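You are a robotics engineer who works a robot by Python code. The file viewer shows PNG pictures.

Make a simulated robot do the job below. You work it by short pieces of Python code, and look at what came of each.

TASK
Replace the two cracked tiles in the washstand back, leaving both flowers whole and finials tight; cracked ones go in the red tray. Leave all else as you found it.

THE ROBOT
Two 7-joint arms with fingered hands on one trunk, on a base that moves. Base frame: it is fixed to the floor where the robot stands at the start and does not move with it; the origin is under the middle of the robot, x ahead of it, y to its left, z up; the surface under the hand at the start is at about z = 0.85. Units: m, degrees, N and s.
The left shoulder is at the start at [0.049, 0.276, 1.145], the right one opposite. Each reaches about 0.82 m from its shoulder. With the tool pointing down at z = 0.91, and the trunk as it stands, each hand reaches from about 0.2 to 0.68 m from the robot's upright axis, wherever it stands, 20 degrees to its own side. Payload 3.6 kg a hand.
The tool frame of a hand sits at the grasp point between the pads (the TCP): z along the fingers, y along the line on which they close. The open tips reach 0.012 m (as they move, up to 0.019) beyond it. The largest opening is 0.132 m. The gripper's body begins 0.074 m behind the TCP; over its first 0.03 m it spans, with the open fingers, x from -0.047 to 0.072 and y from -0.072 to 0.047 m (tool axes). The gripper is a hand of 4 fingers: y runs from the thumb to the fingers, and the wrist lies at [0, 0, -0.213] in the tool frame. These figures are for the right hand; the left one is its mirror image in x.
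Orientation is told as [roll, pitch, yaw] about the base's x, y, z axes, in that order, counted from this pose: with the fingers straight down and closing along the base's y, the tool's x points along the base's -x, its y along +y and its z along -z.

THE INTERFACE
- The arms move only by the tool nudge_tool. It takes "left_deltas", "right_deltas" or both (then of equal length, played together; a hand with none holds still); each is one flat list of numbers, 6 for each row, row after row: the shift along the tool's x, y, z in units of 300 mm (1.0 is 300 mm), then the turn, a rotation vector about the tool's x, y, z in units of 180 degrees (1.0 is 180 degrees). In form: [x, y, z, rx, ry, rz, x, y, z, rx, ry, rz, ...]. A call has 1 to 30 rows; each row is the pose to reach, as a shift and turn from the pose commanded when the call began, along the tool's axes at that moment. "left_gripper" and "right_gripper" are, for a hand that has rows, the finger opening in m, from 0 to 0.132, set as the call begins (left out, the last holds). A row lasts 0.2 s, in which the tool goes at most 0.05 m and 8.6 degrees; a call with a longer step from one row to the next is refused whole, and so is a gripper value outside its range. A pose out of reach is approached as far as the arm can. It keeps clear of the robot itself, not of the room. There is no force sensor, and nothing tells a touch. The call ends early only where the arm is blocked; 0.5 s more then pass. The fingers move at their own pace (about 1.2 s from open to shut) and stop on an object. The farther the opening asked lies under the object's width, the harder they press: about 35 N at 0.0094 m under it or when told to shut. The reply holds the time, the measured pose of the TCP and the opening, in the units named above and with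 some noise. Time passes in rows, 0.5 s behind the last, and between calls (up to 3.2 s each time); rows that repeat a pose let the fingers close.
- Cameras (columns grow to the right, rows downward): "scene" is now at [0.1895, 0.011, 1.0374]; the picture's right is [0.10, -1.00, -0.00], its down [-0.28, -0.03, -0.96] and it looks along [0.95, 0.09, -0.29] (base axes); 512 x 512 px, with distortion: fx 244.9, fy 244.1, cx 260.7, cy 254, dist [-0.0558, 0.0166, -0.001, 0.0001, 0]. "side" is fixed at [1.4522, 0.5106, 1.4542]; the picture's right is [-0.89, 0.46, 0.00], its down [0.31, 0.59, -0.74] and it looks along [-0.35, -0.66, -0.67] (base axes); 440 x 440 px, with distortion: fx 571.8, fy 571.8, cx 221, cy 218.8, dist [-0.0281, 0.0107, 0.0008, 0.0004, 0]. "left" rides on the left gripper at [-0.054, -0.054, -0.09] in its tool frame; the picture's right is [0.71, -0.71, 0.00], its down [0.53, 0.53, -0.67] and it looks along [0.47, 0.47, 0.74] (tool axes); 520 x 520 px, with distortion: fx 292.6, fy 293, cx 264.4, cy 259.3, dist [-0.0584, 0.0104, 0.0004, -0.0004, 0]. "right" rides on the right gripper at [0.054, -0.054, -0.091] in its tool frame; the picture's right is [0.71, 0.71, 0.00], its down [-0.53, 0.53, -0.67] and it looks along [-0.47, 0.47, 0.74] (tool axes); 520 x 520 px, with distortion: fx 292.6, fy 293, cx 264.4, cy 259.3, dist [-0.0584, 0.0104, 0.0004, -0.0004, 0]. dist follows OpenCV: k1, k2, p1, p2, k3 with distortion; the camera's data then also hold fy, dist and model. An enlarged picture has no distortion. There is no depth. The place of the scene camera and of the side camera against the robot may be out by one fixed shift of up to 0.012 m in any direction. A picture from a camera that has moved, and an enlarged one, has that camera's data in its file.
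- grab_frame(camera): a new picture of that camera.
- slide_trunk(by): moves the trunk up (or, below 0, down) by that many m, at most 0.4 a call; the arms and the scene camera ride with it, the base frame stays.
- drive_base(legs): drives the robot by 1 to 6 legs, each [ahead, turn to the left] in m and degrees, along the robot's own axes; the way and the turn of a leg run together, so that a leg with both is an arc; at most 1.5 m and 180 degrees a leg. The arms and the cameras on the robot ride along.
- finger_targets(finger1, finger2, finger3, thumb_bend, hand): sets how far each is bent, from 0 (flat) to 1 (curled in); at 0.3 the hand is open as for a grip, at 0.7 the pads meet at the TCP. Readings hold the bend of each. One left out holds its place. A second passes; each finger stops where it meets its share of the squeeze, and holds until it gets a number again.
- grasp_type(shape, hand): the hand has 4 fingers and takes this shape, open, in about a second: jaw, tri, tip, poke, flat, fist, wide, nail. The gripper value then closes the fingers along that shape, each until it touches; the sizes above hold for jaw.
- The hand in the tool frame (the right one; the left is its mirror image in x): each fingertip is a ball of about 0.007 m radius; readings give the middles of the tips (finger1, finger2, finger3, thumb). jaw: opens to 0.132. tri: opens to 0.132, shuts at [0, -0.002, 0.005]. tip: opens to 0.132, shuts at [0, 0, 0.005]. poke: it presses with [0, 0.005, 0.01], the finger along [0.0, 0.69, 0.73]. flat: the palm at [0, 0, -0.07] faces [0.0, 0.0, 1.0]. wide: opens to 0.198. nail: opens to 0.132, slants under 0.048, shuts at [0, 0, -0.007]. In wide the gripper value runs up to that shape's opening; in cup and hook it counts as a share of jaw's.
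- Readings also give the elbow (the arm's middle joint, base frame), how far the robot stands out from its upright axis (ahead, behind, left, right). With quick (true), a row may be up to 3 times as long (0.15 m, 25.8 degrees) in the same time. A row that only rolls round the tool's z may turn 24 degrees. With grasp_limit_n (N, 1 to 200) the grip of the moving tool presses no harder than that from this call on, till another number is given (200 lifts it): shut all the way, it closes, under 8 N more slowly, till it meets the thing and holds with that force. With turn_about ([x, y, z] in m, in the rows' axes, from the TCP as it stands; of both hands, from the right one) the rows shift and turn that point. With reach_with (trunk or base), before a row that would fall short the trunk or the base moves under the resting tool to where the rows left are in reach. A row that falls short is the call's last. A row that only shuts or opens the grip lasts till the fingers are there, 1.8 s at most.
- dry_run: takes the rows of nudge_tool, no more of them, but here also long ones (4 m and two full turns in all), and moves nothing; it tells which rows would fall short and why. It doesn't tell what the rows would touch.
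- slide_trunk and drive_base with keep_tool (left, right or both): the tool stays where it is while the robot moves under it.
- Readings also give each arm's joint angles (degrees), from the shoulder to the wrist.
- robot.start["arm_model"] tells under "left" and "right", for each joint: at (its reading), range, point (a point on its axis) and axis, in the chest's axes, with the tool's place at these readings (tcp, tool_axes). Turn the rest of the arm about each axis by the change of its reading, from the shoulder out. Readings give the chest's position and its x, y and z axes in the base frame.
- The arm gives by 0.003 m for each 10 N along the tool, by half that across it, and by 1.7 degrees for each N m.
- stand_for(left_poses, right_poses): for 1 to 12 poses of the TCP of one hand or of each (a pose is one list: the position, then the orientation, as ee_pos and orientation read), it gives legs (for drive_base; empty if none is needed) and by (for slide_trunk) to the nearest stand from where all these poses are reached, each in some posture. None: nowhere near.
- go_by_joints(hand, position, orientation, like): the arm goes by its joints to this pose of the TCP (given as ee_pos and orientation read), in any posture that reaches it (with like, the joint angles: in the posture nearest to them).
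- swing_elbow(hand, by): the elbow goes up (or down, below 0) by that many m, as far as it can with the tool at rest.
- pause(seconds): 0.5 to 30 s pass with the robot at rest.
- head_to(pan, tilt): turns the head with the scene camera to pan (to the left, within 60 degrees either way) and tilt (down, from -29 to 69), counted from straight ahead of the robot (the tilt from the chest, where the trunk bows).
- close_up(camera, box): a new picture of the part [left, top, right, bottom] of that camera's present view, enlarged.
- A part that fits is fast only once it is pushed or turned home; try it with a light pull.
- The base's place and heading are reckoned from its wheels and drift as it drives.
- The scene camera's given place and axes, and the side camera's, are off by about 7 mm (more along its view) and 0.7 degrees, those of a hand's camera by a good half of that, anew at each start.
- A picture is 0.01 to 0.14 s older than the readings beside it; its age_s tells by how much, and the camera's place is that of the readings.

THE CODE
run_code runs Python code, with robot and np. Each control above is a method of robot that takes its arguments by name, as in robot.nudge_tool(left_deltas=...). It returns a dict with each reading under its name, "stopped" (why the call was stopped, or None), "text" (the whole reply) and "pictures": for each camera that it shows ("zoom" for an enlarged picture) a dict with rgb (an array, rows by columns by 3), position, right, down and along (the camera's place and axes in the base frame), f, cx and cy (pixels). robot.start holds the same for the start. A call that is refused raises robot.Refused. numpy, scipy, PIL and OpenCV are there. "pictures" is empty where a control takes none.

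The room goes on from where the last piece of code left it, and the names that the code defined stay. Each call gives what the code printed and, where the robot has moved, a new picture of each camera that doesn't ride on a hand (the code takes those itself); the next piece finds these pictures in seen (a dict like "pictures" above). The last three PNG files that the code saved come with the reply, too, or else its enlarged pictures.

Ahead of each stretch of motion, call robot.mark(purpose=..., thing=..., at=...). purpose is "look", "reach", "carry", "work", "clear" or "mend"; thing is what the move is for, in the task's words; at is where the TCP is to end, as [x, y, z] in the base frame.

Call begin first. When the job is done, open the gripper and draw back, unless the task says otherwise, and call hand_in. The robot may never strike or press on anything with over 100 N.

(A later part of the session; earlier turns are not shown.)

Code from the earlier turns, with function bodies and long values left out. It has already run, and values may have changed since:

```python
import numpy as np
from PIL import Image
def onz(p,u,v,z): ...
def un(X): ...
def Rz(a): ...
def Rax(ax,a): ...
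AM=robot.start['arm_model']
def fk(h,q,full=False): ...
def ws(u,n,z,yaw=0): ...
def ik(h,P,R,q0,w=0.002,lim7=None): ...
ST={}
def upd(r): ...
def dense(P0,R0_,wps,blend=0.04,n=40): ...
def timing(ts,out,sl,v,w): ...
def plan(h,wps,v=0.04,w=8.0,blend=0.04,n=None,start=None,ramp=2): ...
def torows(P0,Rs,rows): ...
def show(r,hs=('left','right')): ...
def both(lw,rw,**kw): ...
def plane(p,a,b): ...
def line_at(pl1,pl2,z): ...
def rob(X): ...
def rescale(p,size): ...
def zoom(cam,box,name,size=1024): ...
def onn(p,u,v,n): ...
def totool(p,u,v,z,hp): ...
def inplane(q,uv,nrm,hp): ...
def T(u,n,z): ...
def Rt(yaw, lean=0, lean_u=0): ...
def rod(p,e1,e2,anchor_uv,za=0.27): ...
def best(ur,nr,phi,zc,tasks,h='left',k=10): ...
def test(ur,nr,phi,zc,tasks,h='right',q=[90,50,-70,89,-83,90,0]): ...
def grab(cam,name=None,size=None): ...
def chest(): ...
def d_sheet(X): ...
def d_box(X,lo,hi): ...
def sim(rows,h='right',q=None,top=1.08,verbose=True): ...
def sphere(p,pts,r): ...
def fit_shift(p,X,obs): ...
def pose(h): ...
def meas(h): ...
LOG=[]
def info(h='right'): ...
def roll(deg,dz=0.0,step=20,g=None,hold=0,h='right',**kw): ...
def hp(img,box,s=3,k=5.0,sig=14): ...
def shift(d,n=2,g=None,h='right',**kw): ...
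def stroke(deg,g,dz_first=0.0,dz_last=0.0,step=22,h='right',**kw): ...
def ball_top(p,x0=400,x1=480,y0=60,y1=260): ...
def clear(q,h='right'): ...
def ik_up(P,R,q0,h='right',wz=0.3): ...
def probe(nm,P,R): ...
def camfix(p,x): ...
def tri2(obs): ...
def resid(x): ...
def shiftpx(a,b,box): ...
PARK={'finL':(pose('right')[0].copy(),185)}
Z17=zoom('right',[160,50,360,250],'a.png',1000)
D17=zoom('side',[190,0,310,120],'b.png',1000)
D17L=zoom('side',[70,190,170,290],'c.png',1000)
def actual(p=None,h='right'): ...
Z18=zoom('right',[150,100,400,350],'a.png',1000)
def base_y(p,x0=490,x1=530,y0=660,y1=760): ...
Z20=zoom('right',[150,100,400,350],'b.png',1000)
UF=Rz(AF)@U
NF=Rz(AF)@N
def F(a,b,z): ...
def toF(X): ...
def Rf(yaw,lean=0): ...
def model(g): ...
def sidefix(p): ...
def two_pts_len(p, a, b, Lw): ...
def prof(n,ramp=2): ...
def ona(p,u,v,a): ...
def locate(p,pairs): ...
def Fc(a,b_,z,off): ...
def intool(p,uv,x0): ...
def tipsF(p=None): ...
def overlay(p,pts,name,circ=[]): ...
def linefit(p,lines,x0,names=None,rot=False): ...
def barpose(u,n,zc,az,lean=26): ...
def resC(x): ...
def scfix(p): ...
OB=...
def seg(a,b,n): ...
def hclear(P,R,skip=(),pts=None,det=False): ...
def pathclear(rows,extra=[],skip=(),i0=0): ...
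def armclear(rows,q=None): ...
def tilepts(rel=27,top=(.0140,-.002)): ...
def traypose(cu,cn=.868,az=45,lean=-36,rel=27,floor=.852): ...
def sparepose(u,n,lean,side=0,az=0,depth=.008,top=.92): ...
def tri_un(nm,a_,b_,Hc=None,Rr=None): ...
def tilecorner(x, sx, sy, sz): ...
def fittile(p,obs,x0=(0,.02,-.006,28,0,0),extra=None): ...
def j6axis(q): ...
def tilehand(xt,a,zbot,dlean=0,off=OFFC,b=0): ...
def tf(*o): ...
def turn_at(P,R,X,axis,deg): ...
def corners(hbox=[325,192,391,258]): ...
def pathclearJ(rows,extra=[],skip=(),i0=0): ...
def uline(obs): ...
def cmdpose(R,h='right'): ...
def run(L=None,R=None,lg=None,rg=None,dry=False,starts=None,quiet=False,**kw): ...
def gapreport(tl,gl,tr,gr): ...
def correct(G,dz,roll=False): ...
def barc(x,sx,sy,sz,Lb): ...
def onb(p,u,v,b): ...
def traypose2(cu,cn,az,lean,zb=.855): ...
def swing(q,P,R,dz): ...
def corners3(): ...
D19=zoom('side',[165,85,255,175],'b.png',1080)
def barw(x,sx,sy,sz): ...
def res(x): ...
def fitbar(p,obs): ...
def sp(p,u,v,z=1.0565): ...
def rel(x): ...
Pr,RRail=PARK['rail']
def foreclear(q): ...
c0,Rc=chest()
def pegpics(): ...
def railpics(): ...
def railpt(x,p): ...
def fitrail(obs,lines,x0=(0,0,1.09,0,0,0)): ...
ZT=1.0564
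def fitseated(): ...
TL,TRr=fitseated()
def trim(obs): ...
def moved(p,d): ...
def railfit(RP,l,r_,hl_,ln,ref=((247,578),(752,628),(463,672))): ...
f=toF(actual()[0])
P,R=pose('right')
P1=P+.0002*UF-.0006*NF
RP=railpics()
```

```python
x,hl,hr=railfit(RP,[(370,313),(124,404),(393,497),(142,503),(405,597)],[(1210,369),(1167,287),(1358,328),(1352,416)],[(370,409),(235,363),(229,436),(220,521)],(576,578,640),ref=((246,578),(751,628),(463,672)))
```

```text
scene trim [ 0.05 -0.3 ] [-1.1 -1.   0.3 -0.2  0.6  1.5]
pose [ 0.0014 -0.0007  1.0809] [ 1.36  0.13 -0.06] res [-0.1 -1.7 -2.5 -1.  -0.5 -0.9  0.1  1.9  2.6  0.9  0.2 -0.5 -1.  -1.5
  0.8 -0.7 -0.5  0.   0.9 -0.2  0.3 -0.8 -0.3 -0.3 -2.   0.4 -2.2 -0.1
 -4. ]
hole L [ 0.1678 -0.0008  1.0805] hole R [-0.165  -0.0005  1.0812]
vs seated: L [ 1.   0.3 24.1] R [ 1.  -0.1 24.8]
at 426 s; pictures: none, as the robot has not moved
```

```python
P,R=pose('right'); P1=P-.0007*UF
run(R=[(P1+[0,0,-z],R) for z in (.002,.006,.0095,.012,.0145,.0165)],quiet=True)
tipsF(); RP=railpics()
```

```text
TCP [-0.0048 -0.0007  1.0778] tips [[-0.026, -0.0216, 1.0748], [0.0161, -0.0231, 1.0733], [0.0143, 0.0179, 1.0738], [-0.0247, 0.0184, 1.0735]]
at 428 s; pictures: scene, side, s.png, h.png
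```

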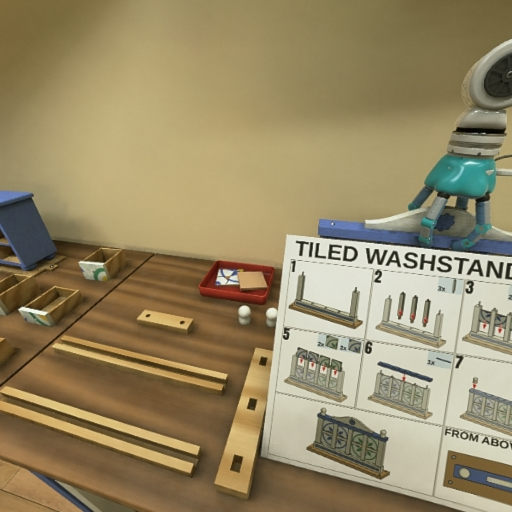

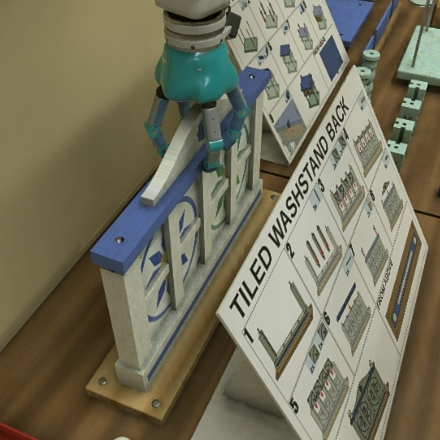

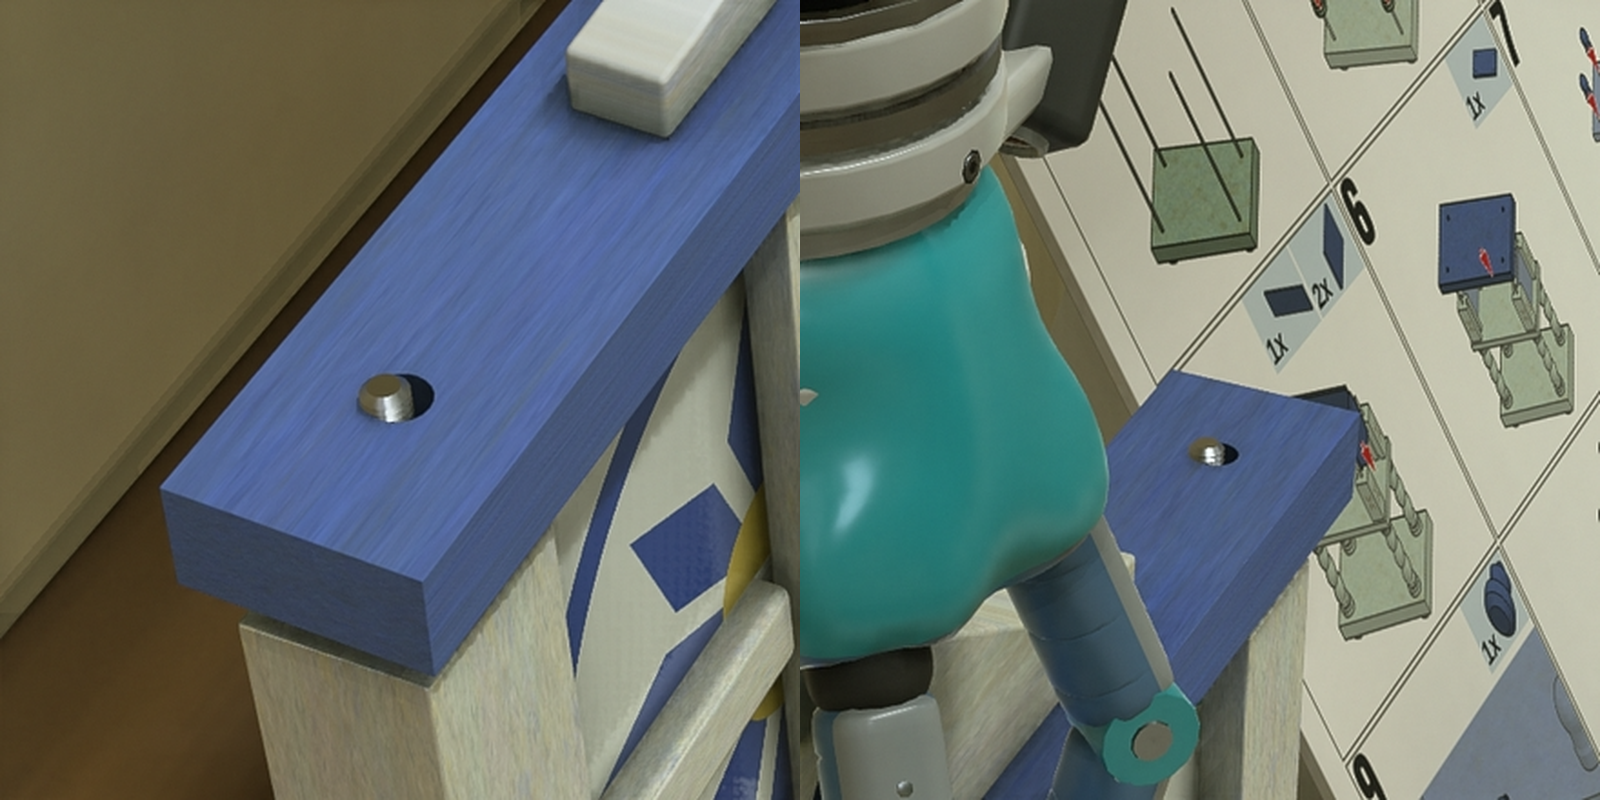

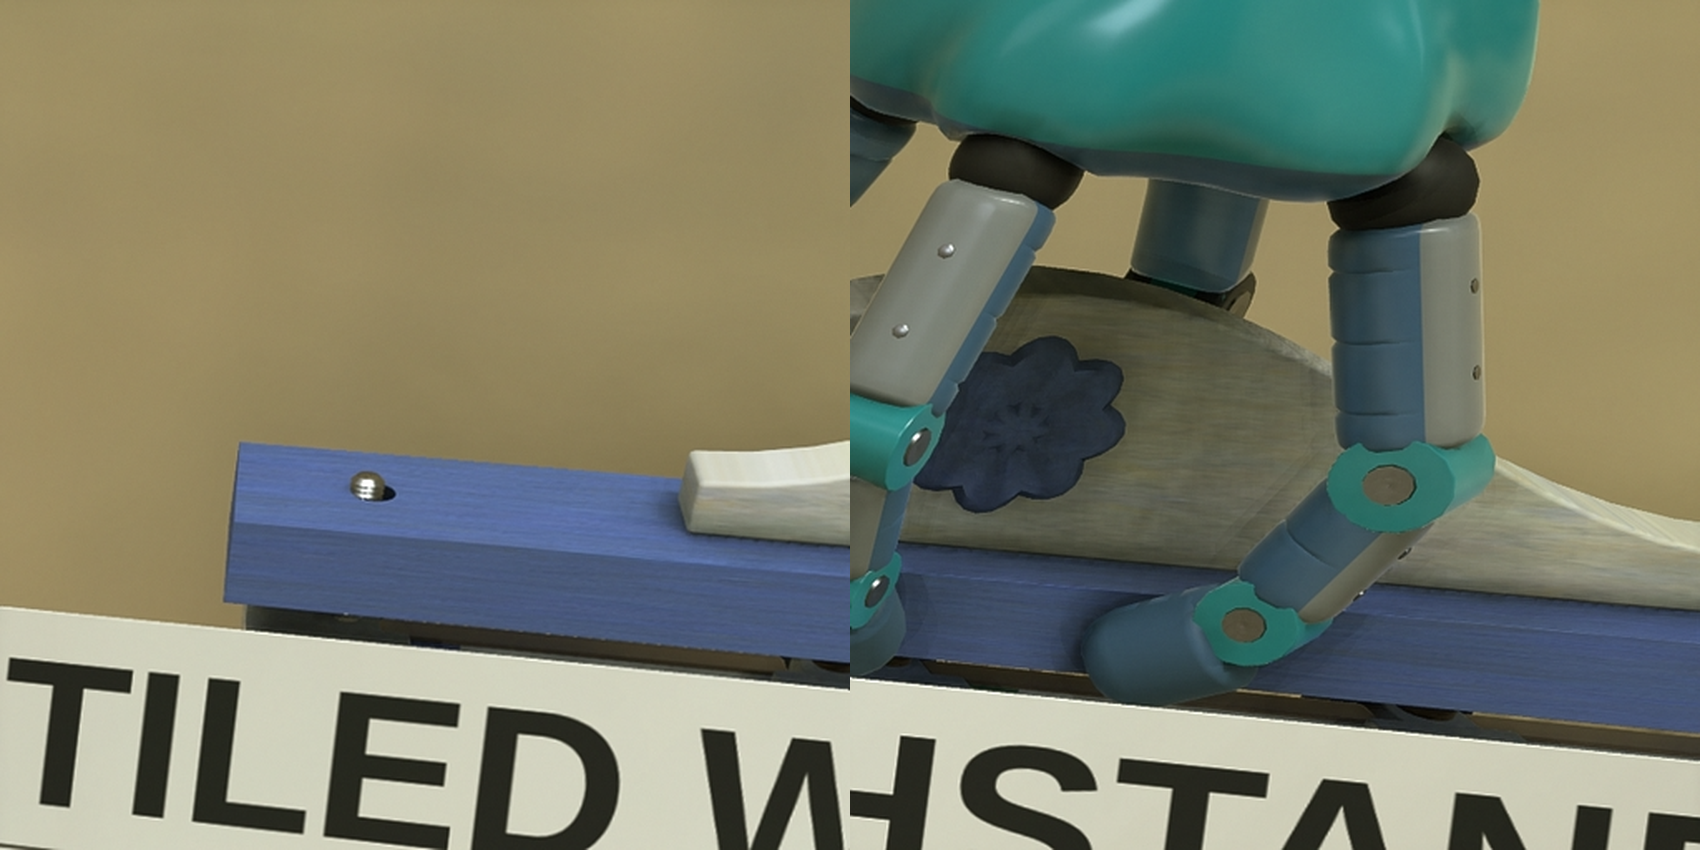

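```python
x,hl,hr=railfit(RP,[(399,398),(160,488),(422,582),(178,581),(434,678)],[(1214,454),(1173,371),(1361,411),(1353,497)],[(373,492),(239,442),(233,521),(224,602)],(662,657,732),ref=((246,578),(751,628),(463,672)))
dz=(hl[2]+hr[2])/2-ZT; print(dz)
P,R=pose('right'); P1=P+.0008*UF+.0004*NF
dz=min(dz,.0105)+.0015
run(R=[(P1+[0,0,-dz*t],R) for t in (.2,.5,.8,1,1)],quiet=True); print(toF(pose('right')[0]))
tipsF(); RP=railpics()
```

```text
scene trim [-0.3  -0.34] [-1.  -1.2  0.4 -0.3  0.5  1.7]
pose [-0.001  -0.001   1.0653] [ 1.48  0.01 -0.03] res [ 0.5 -2.  -2.6 -1.2  0.7 -2.1 -1.7  3.7  2.3 -0.3  0.7 -2.1 -1.8 -3.
 -0.1 -0.3  0.3 -0.2 -0.6 -0.4  0.  -0.4 -0.4 -1.3 -2.2  0.2 -2.3 -5.8
 -4.6]
hole L [ 0.1654 -0.001   1.0653] hole R [-0.1674 -0.0009  1.0653]
vs seated: L [-1.4  0.1  8.9] R [-1.4 -0.4  8.9]
0.008896463083824191
[-0.0031  0.0006  1.0681]
TCP [-0.0026  0.0005  1.0686] tips [[-0.0238, -0.0204, 1.0656], [0.0184, -0.0218, 1.0642], [0.0166, 0.0192, 1.0646], [-0.0225, 0.0197, 1.0643]]
at 430 s; pictures: scene, side, s.png, h.png
```

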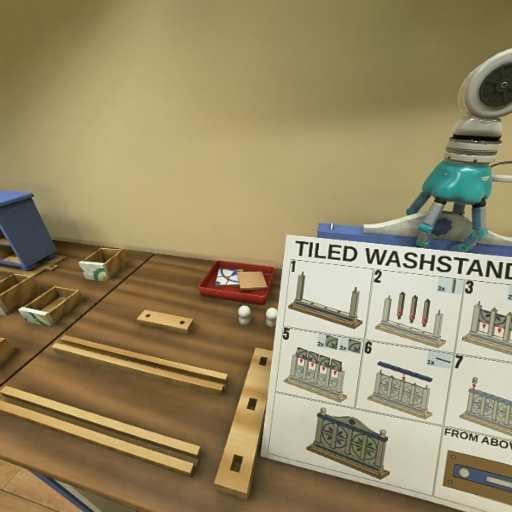

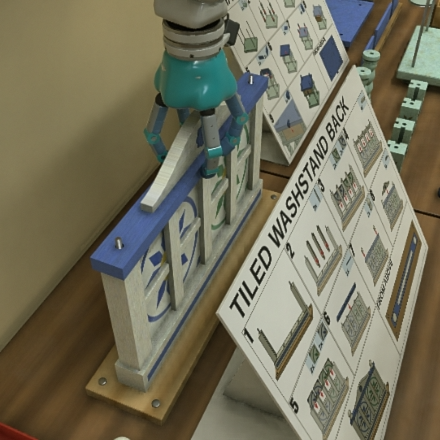

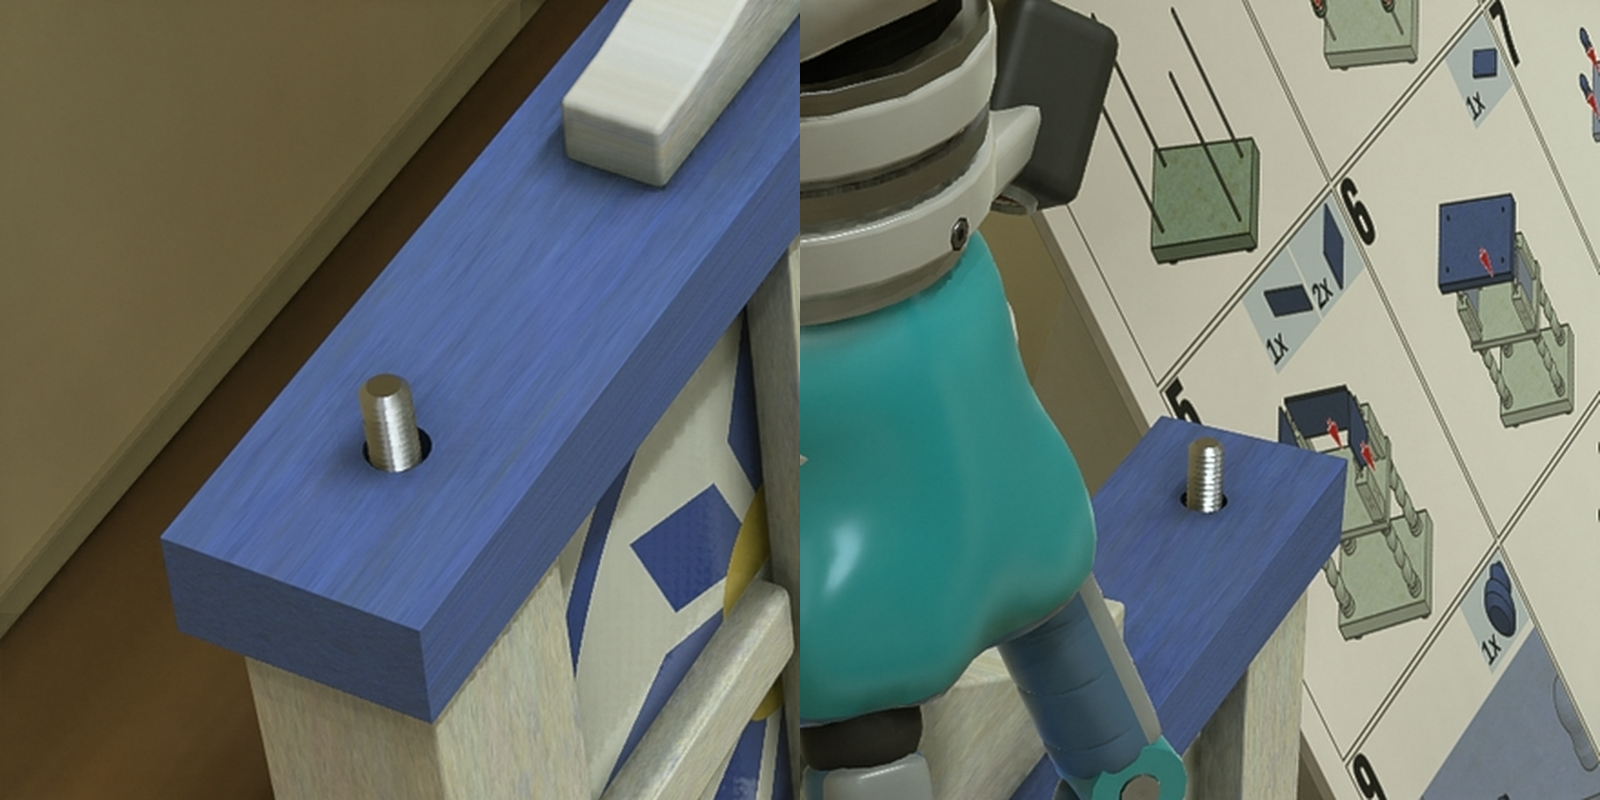

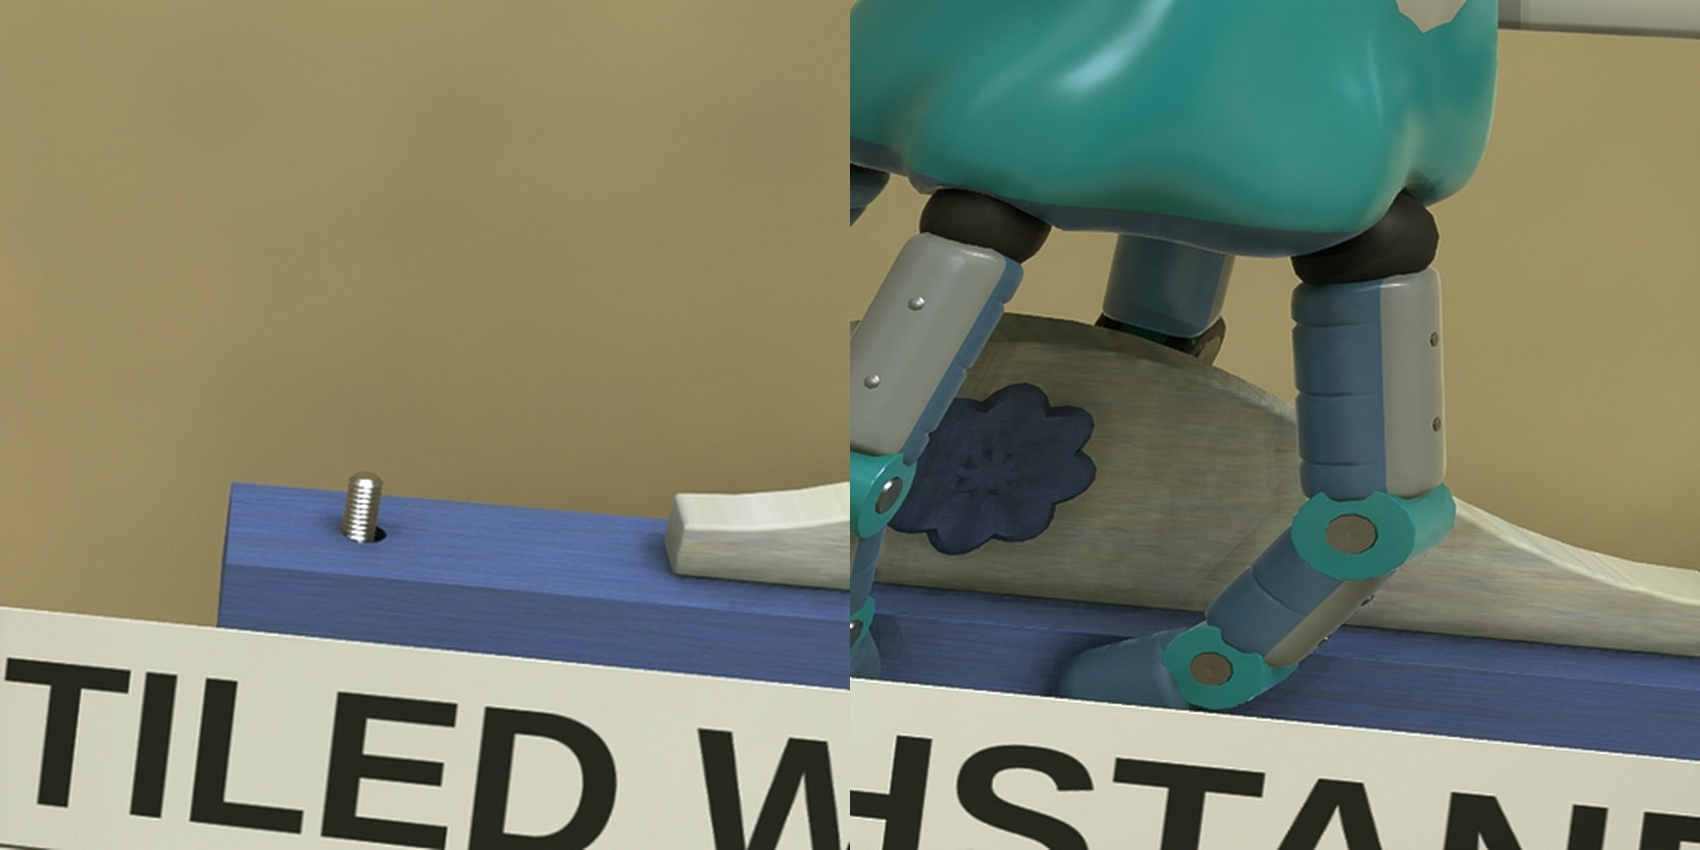

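```python
def railside(l,r_):
    L_,R_,Hl,Hr=RP; dtr=trim([(Hl,'post',(246,578))]) if False else np.zeros(3)
    return L_,R_
L_,R_,Hl,Hr=RP; Hl2=moved(Hl,np.array([0,0,-.0003]))
x,hl,hr=fitrail([(L_,'hl',(397,447)),(L_,'tbl',(161,537)),(L_,'tfl',(420,631)),(L_,'bbl',(179,631)),(L_,'bfl',(433,724)),(R_,'hr',(403,500)),(R_,'tbr',(362,417)),(R_,'tfr',(548,459)),(R_,'bfr',(541,543)),(Hl2,'hl',(364,534)),(Hl2,'tbl',(231,483)),(Hl2,'tfl',(225,564))],[])
print('vs seated: L',((hl-TL)*1000).round(1),'R',((hr-TRr)*1000).round(1))
P,R=pose('right')
run(R=[(P+[0,0,-z],R) for z in (.0012,.0024,.0024)],quiet=True); tipsF(); RP=railpics()
```

```text
pose [-0.0009  0.0006  1.0564] [ 1.61 -0.08 -0.07] res [ 1.1 -0.4 -2.1  0.1  1.1 -0.6 -1.8  1.9  1.3  2.   0.7  0.3 -1.3 -1.2
  0.7  0.   0.1  0.8  0.4 -0.3  2.1 -0.6  1.4 -1.5]
hole L [0.1655 0.0004 1.0567] hole R [-0.1673  0.0008  1.0562]
vs seated: L [-1.3  1.5  0.3] R [-1.3  1.2 -0.2]
TCP [-0.0026  0.0005  1.0685] tips [[-0.0238, -0.0204, 1.0655], [0.0183, -0.0219, 1.0641], [0.0165, 0.0192, 1.0644], [-0.0225, 0.0196, 1.0642]]
at 431 s; pictures: scene, side, s.png, h.png
```

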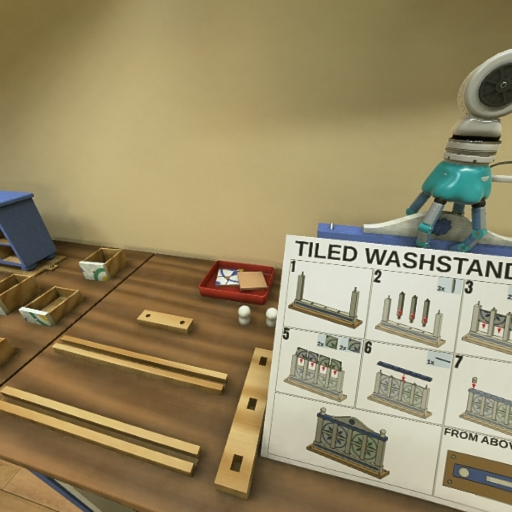

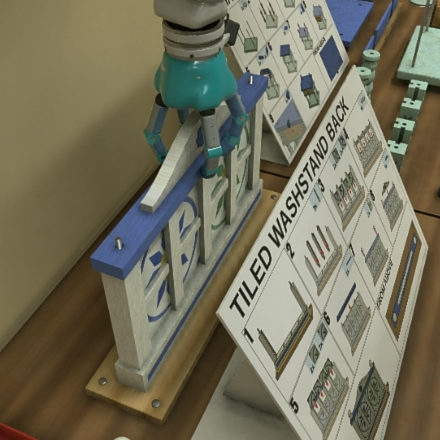

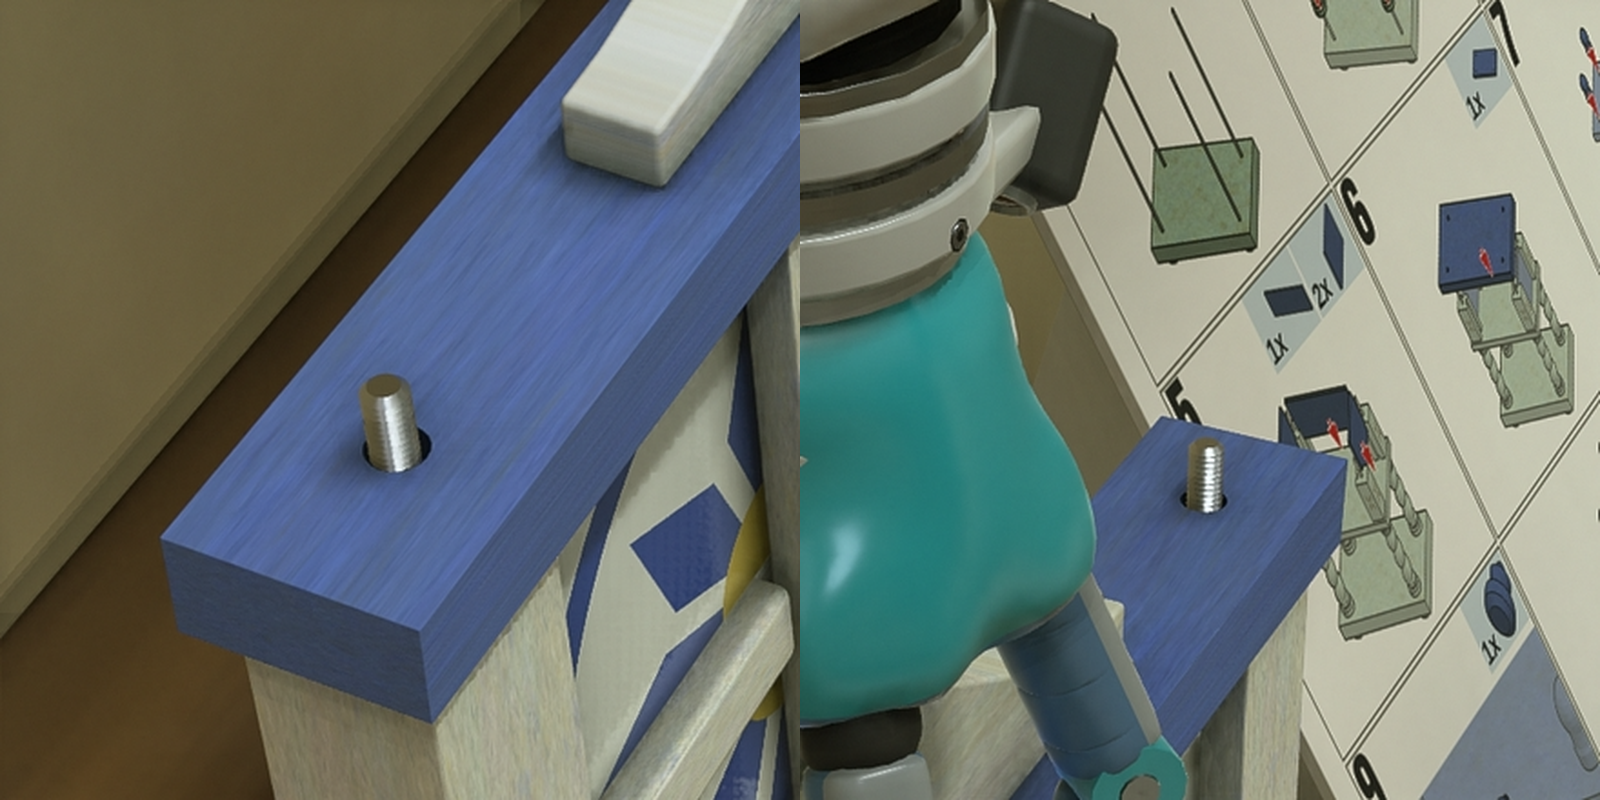

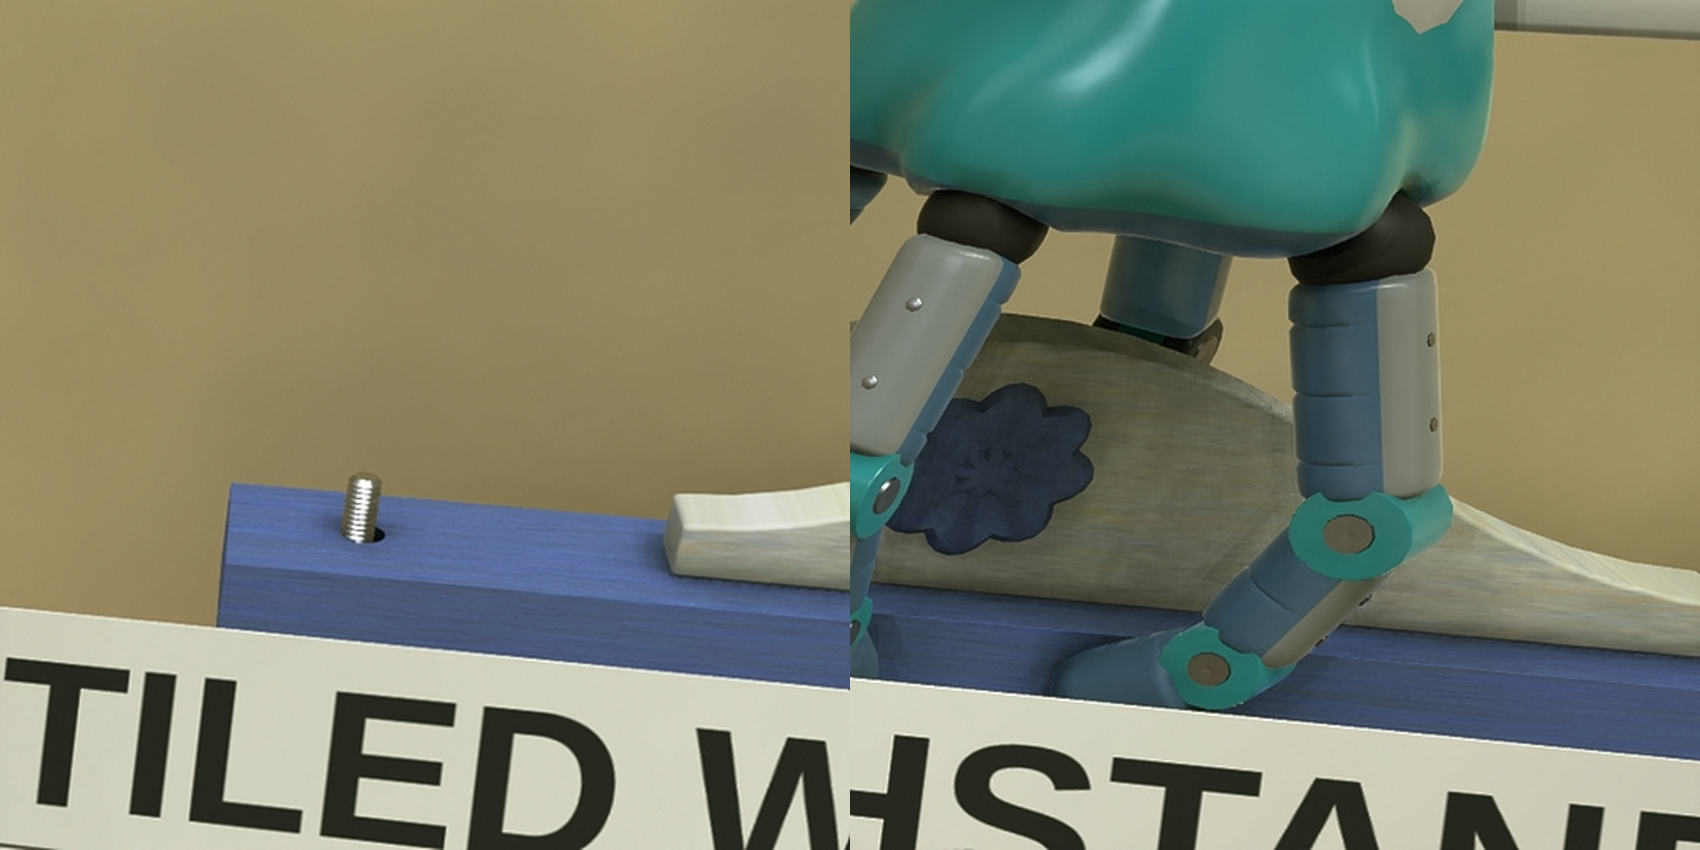

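```python
P,R=pose('right')
Xc=F(0,0,1.0555)
cands=[turn_at(P,R,Xc,UF,s_*1.2) for s_ in(1,-1)]
# the back edge is high: choose the turn that lowers a point behind the rail's middle
def zb(c): return ((c[1]@R.T)@(NF*.017))[2]
P1,R1=min(cands,key=zb); P1=P1+.0009*UF-.0009*NF+[0,0,.0028]
run(R=[(P+[0,0,.0022],R),(P1,R1),(P1,R1)],quiet=True)
robot.mark(purpose='clear',thing='top rail',at=[float(x) for x in P1+[0,0,.085]])
run(R=[(P1,R1)],rg=.085,quiet=True); print(ST['right_opening']); tipsF(); RP=railpics()
```

```text
0.085
TCP [-0.0025 -0.0022  1.0669] tips [[-0.0373, -0.037, 1.062], [0.0327, -0.0384, 1.0616], [0.0325, 0.0329, 1.0618], [-0.0371, 0.0334, 1.0616]]
at 433 s; pictures: scene, side, s.png, h.png
```

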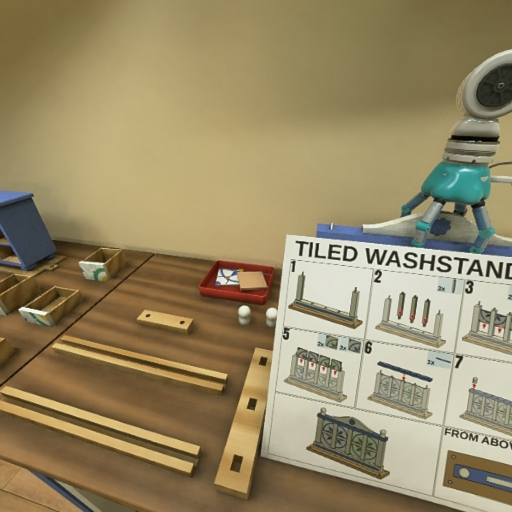

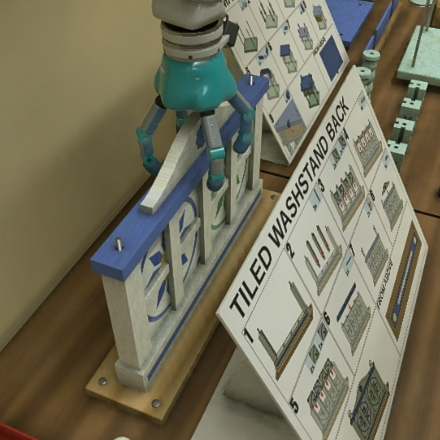

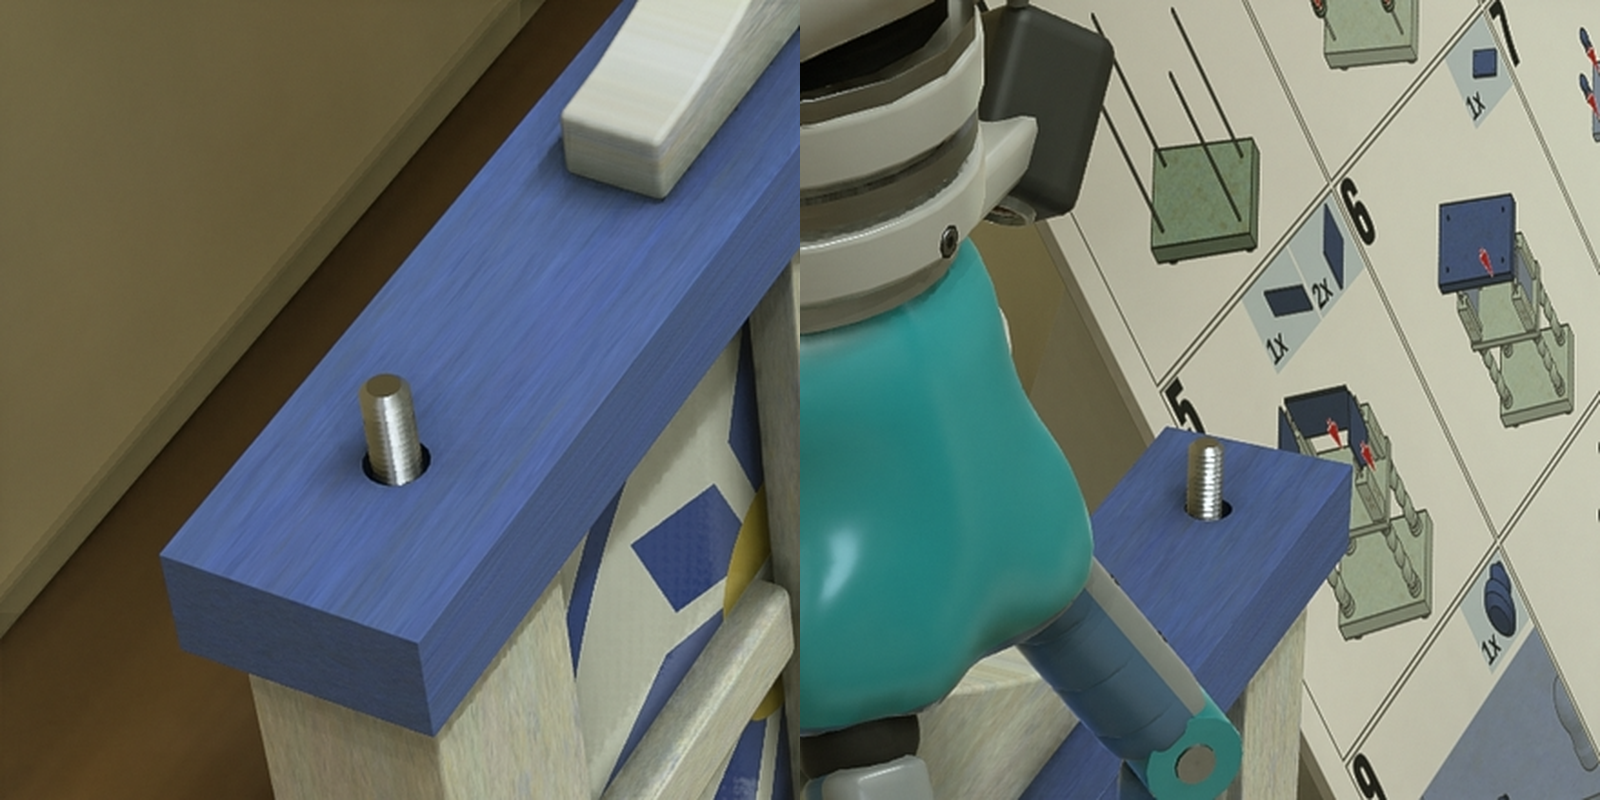

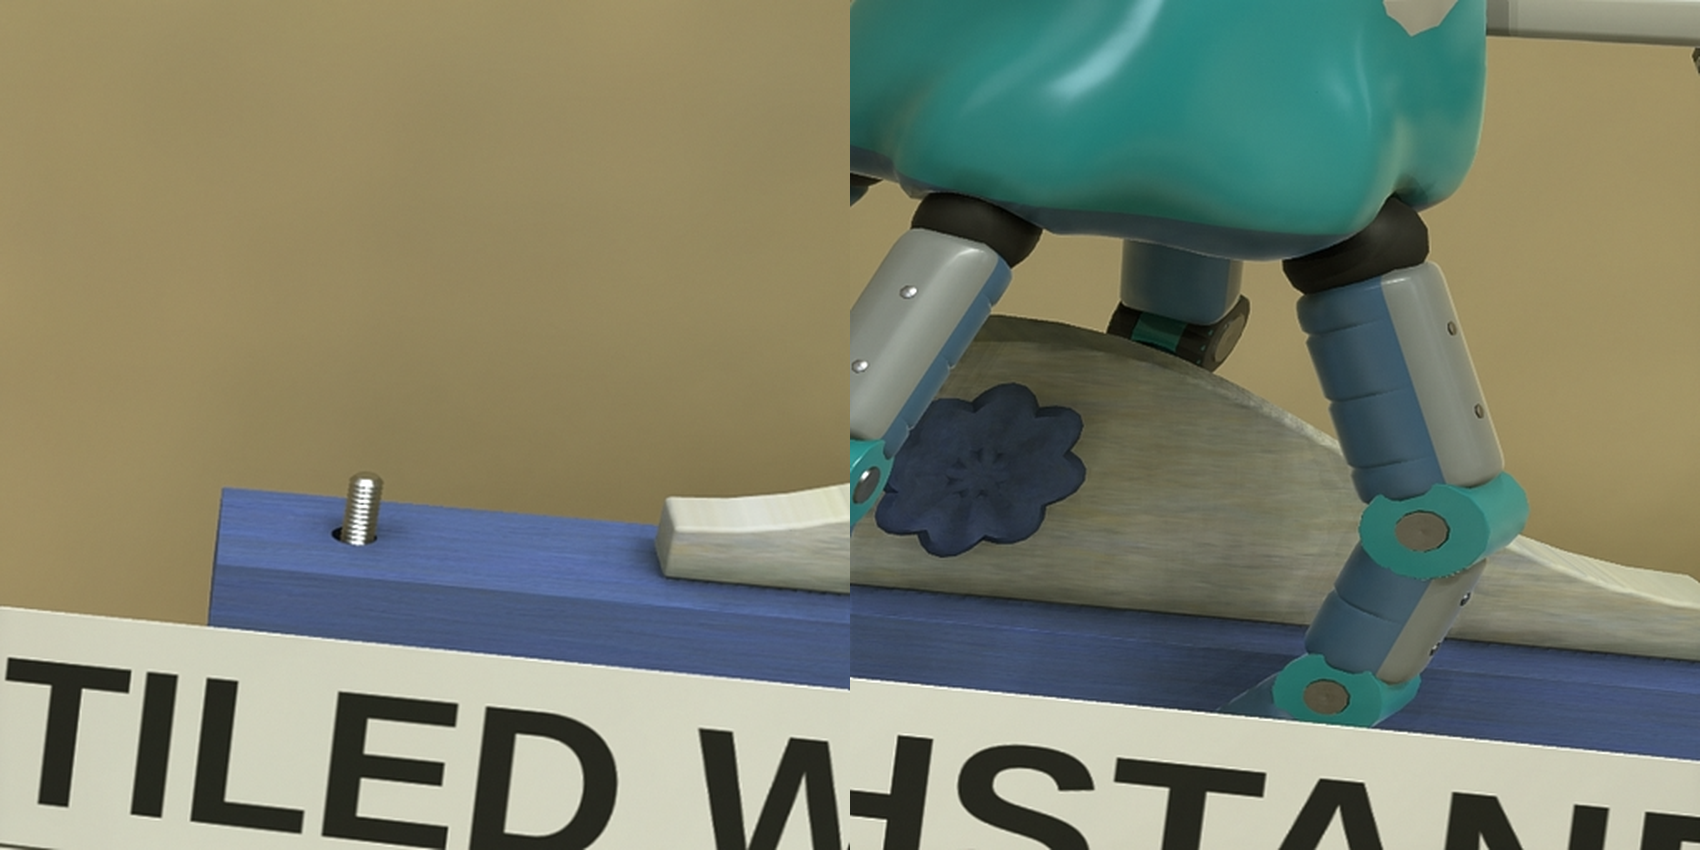

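```python
def tile_(ps,sz=600,n=3):
    ims=[np.array(Image.fromarray(p['rgb']).resize((sz,sz))) for p in ps]
    while len(ims)%n: ims.append(np.zeros_like(ims[0]))
    return np.concatenate([np.concatenate(ims[i:i+n],1) for i in range(0,len(ims),n)],0)
Image.fromarray(tile_([Z17,D17,D17L,Z18,D19,Z20],550)).save('a.png')
Hf=zoom('scene',[225,285,285,345],'b.png',900)
P,R=pose('right'); PfR,yR=PARK['finR']; PfL,yL=PARK['finL']
OB.pop('rail',None); OB['toprail']=([.793,.757,1.05],[1.177,.798,1.073]); OB['crestop']=([.87,.768,1.05],[1.10,.786,1.125])
def foreclear2(q):
    pts=fk('right',q,True)[2]@Rc.T+c0; el,wr=pts[3],pts[5]
    S=[el+(wr-el)*t for t in np.linspace(0,1,21)]
    return round(min(min(d_box(X,*OB['toprail']),d_box(X,[1.148,.775,1.05],[1.156,.783,1.085]),d_box(X,[.93,.768,1.05],[1.04,.786,1.125])) for X in S)-.048,3)
c0,Rc=chest()
wps=[(P+[0,0,.10],RRail),(T(1.12,.777,1.165),Rt(75)),(T(1.255,.75,1.13),Rt(120)),(PfR+[0,0,.10],Rt(135)),(PfR+[0,0,.03],Rt(135))]
rows=plan('right',wps,v=.04,w=8,blend=.03)
q=list(ST['right_joint angles']); out=[]
for Pp,Rr in rows+[(PfR,Rt(135))]:
    q=ik('right',Rc.T@(Pp-c0),Rc.T@Rr,q)[0]; out.append((foreclear2(q),float(clear(q)[0])))
print(len(rows),np.round(q),out[-4:],pathclearJ(rows+[(PfR,Rt(135))],i0=4,skip=('finR',)))
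```

```text
20 [  47.   37.  -67.   66. -115.   68.   37.] [(np.float64(0.06), 0.059), (np.float64(0.039), 0.048), (np.float64(0.028), 0.042), (np.float64(0.006), 0.027)] {'crestop': (0.024, 7), 'toprail': (0.023, 17), 'finL': (0.017, 20), 'trayF': (0.028, 20), 'trayR': (0.028, 20), 'plate': (0.021, 20)}
at 433 s; pictures: a.png, b.png
```

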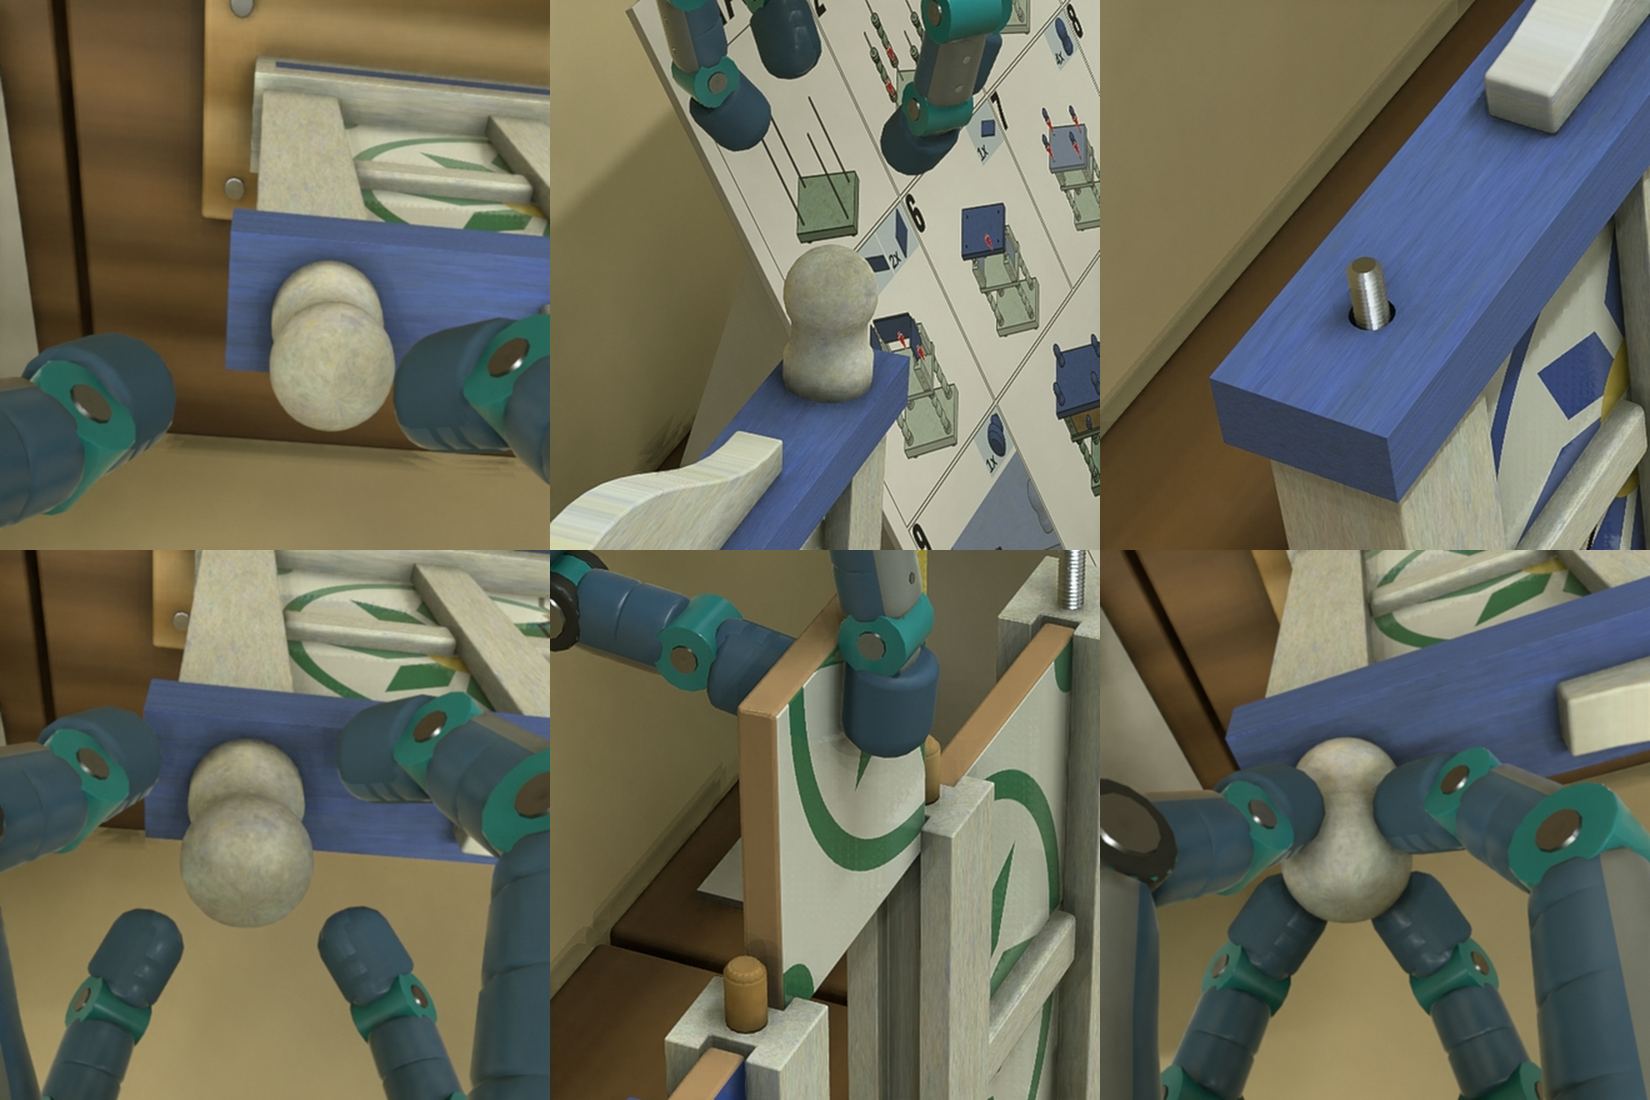

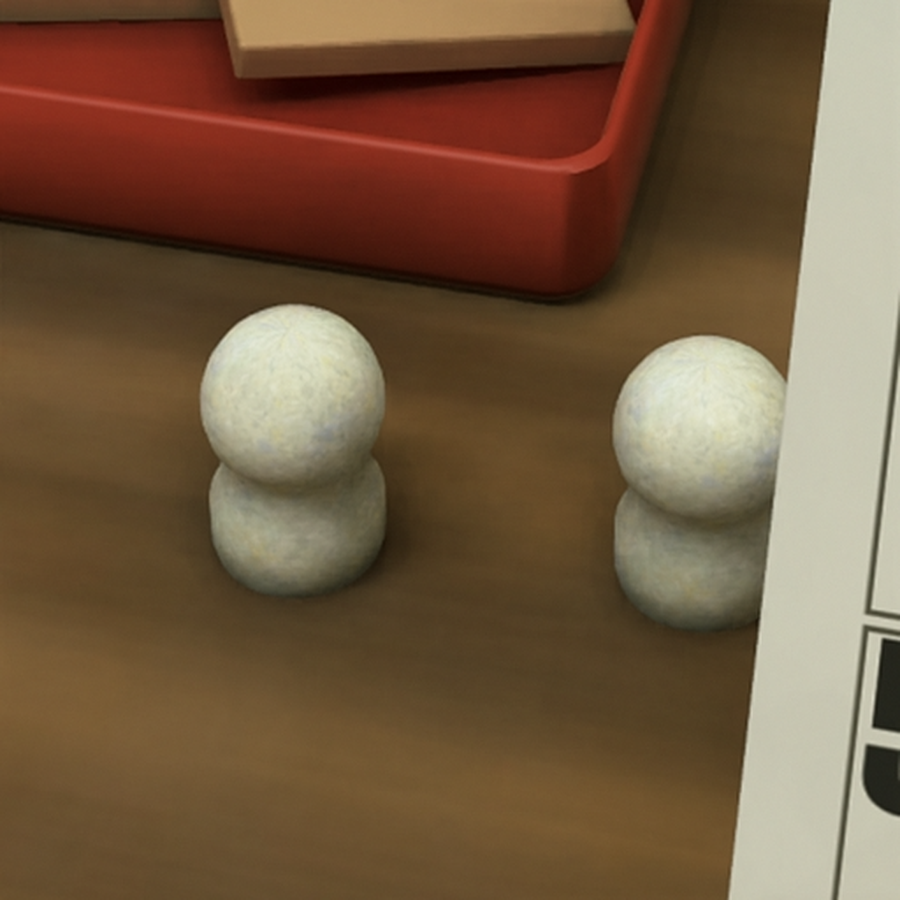

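```python
qh=sim(rows,verbose=False)
for dz in (0,.02,.04,.06):
    q2=swing(qh,PfR+[0,0,.03],Rt(135),dz); q3=ik('right',Rc.T@(PfR-c0),Rc.T@Rt(135),q2)[0]
    pts=fk('right',q3,True)[2]@Rc.T+c0
    print(dz,np.round(q2),foreclear2(q2),foreclear2(q3),clear(q3),un(pts[5]))
print([(un(Pl).round(3).tolist()) for Pl,*_ in LOG[:25]])
Hfs=scfix(Hf); print(un(onz(Hfs,293,396,.884)),un(onz(Hfs,706,428,.884)))
print(AM['right']['range'])
```

```text
0 [  48.   40.  -66.   72. -114.   71.   39.] 0.028 0.006 (np.float64(0.027), array([0.99, 0.68, 1.22])) [1.2461 0.748  1.0954]
0.02 [  53.   42.  -75.   72. -108.   66.   41.] 0.031 0.008 (np.float64(0.034), array([1.  , 0.69, 1.23])) [1.2461 0.748  1.0954]
0.04 [  58.   43.  -84.   72. -103.   61.   43.] 0.033 0.011 (np.float64(0.039), array([1.01, 0.7 , 1.25])) [1.2461 0.748  1.0954]
0.06 [ 63.  43. -94.  72. -96.  56.  44.] 0.036 0.014 (np.float64(0.042), array([1.02, 0.7 , 1.27])) [1.2461 0.748  1.0954]
[[1.153, 0.779, 1.106], [1.153, 0.779, 1.106], [1.153, 0.779, 1.106], [1.153, 0.779, 1.109], [1.153, 0.779, 1.109], [1.153, 0.779, 1.112], [1.153, 0.779, 1.112], [1.153, 0.779, 1.112], [1.153, 0.779, 1.113], [1.305, 0.74, 0.901], [1.305, 0.74, 0.888], [1.305, 0.74, 0.885], [1.305, 0.74, 0.882], [0.81, 0.777, 1.16], [0.821, 0.777, 1.105], [0.821, 0.777, 1.106], [0.821, 0.777, 1.108], [0.821, 0.777, 1.108], [0.821, 0.777, 1.109], [0.821, 0.777, 1.113], [0.821, 0.777, 1.116], [0.821, 0.777, 1.132], [1.246, 0.748, 0.882], [0.987, 0.777, 1.15], [0.985, 0.777, 1.068]]
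[1.3043 0.7341 0.884 ] [1.2457 0.7408 0.884 ]
[[-66.0, 170.0], [-23.0, 147.0], [-147.0, 147.0], [2.0, 144.0], [-164.0, 164.0], [-115.0, 115.0], [-172.0, 172.0]]
at 433 s; pictures: none, as the robot has not moved
```

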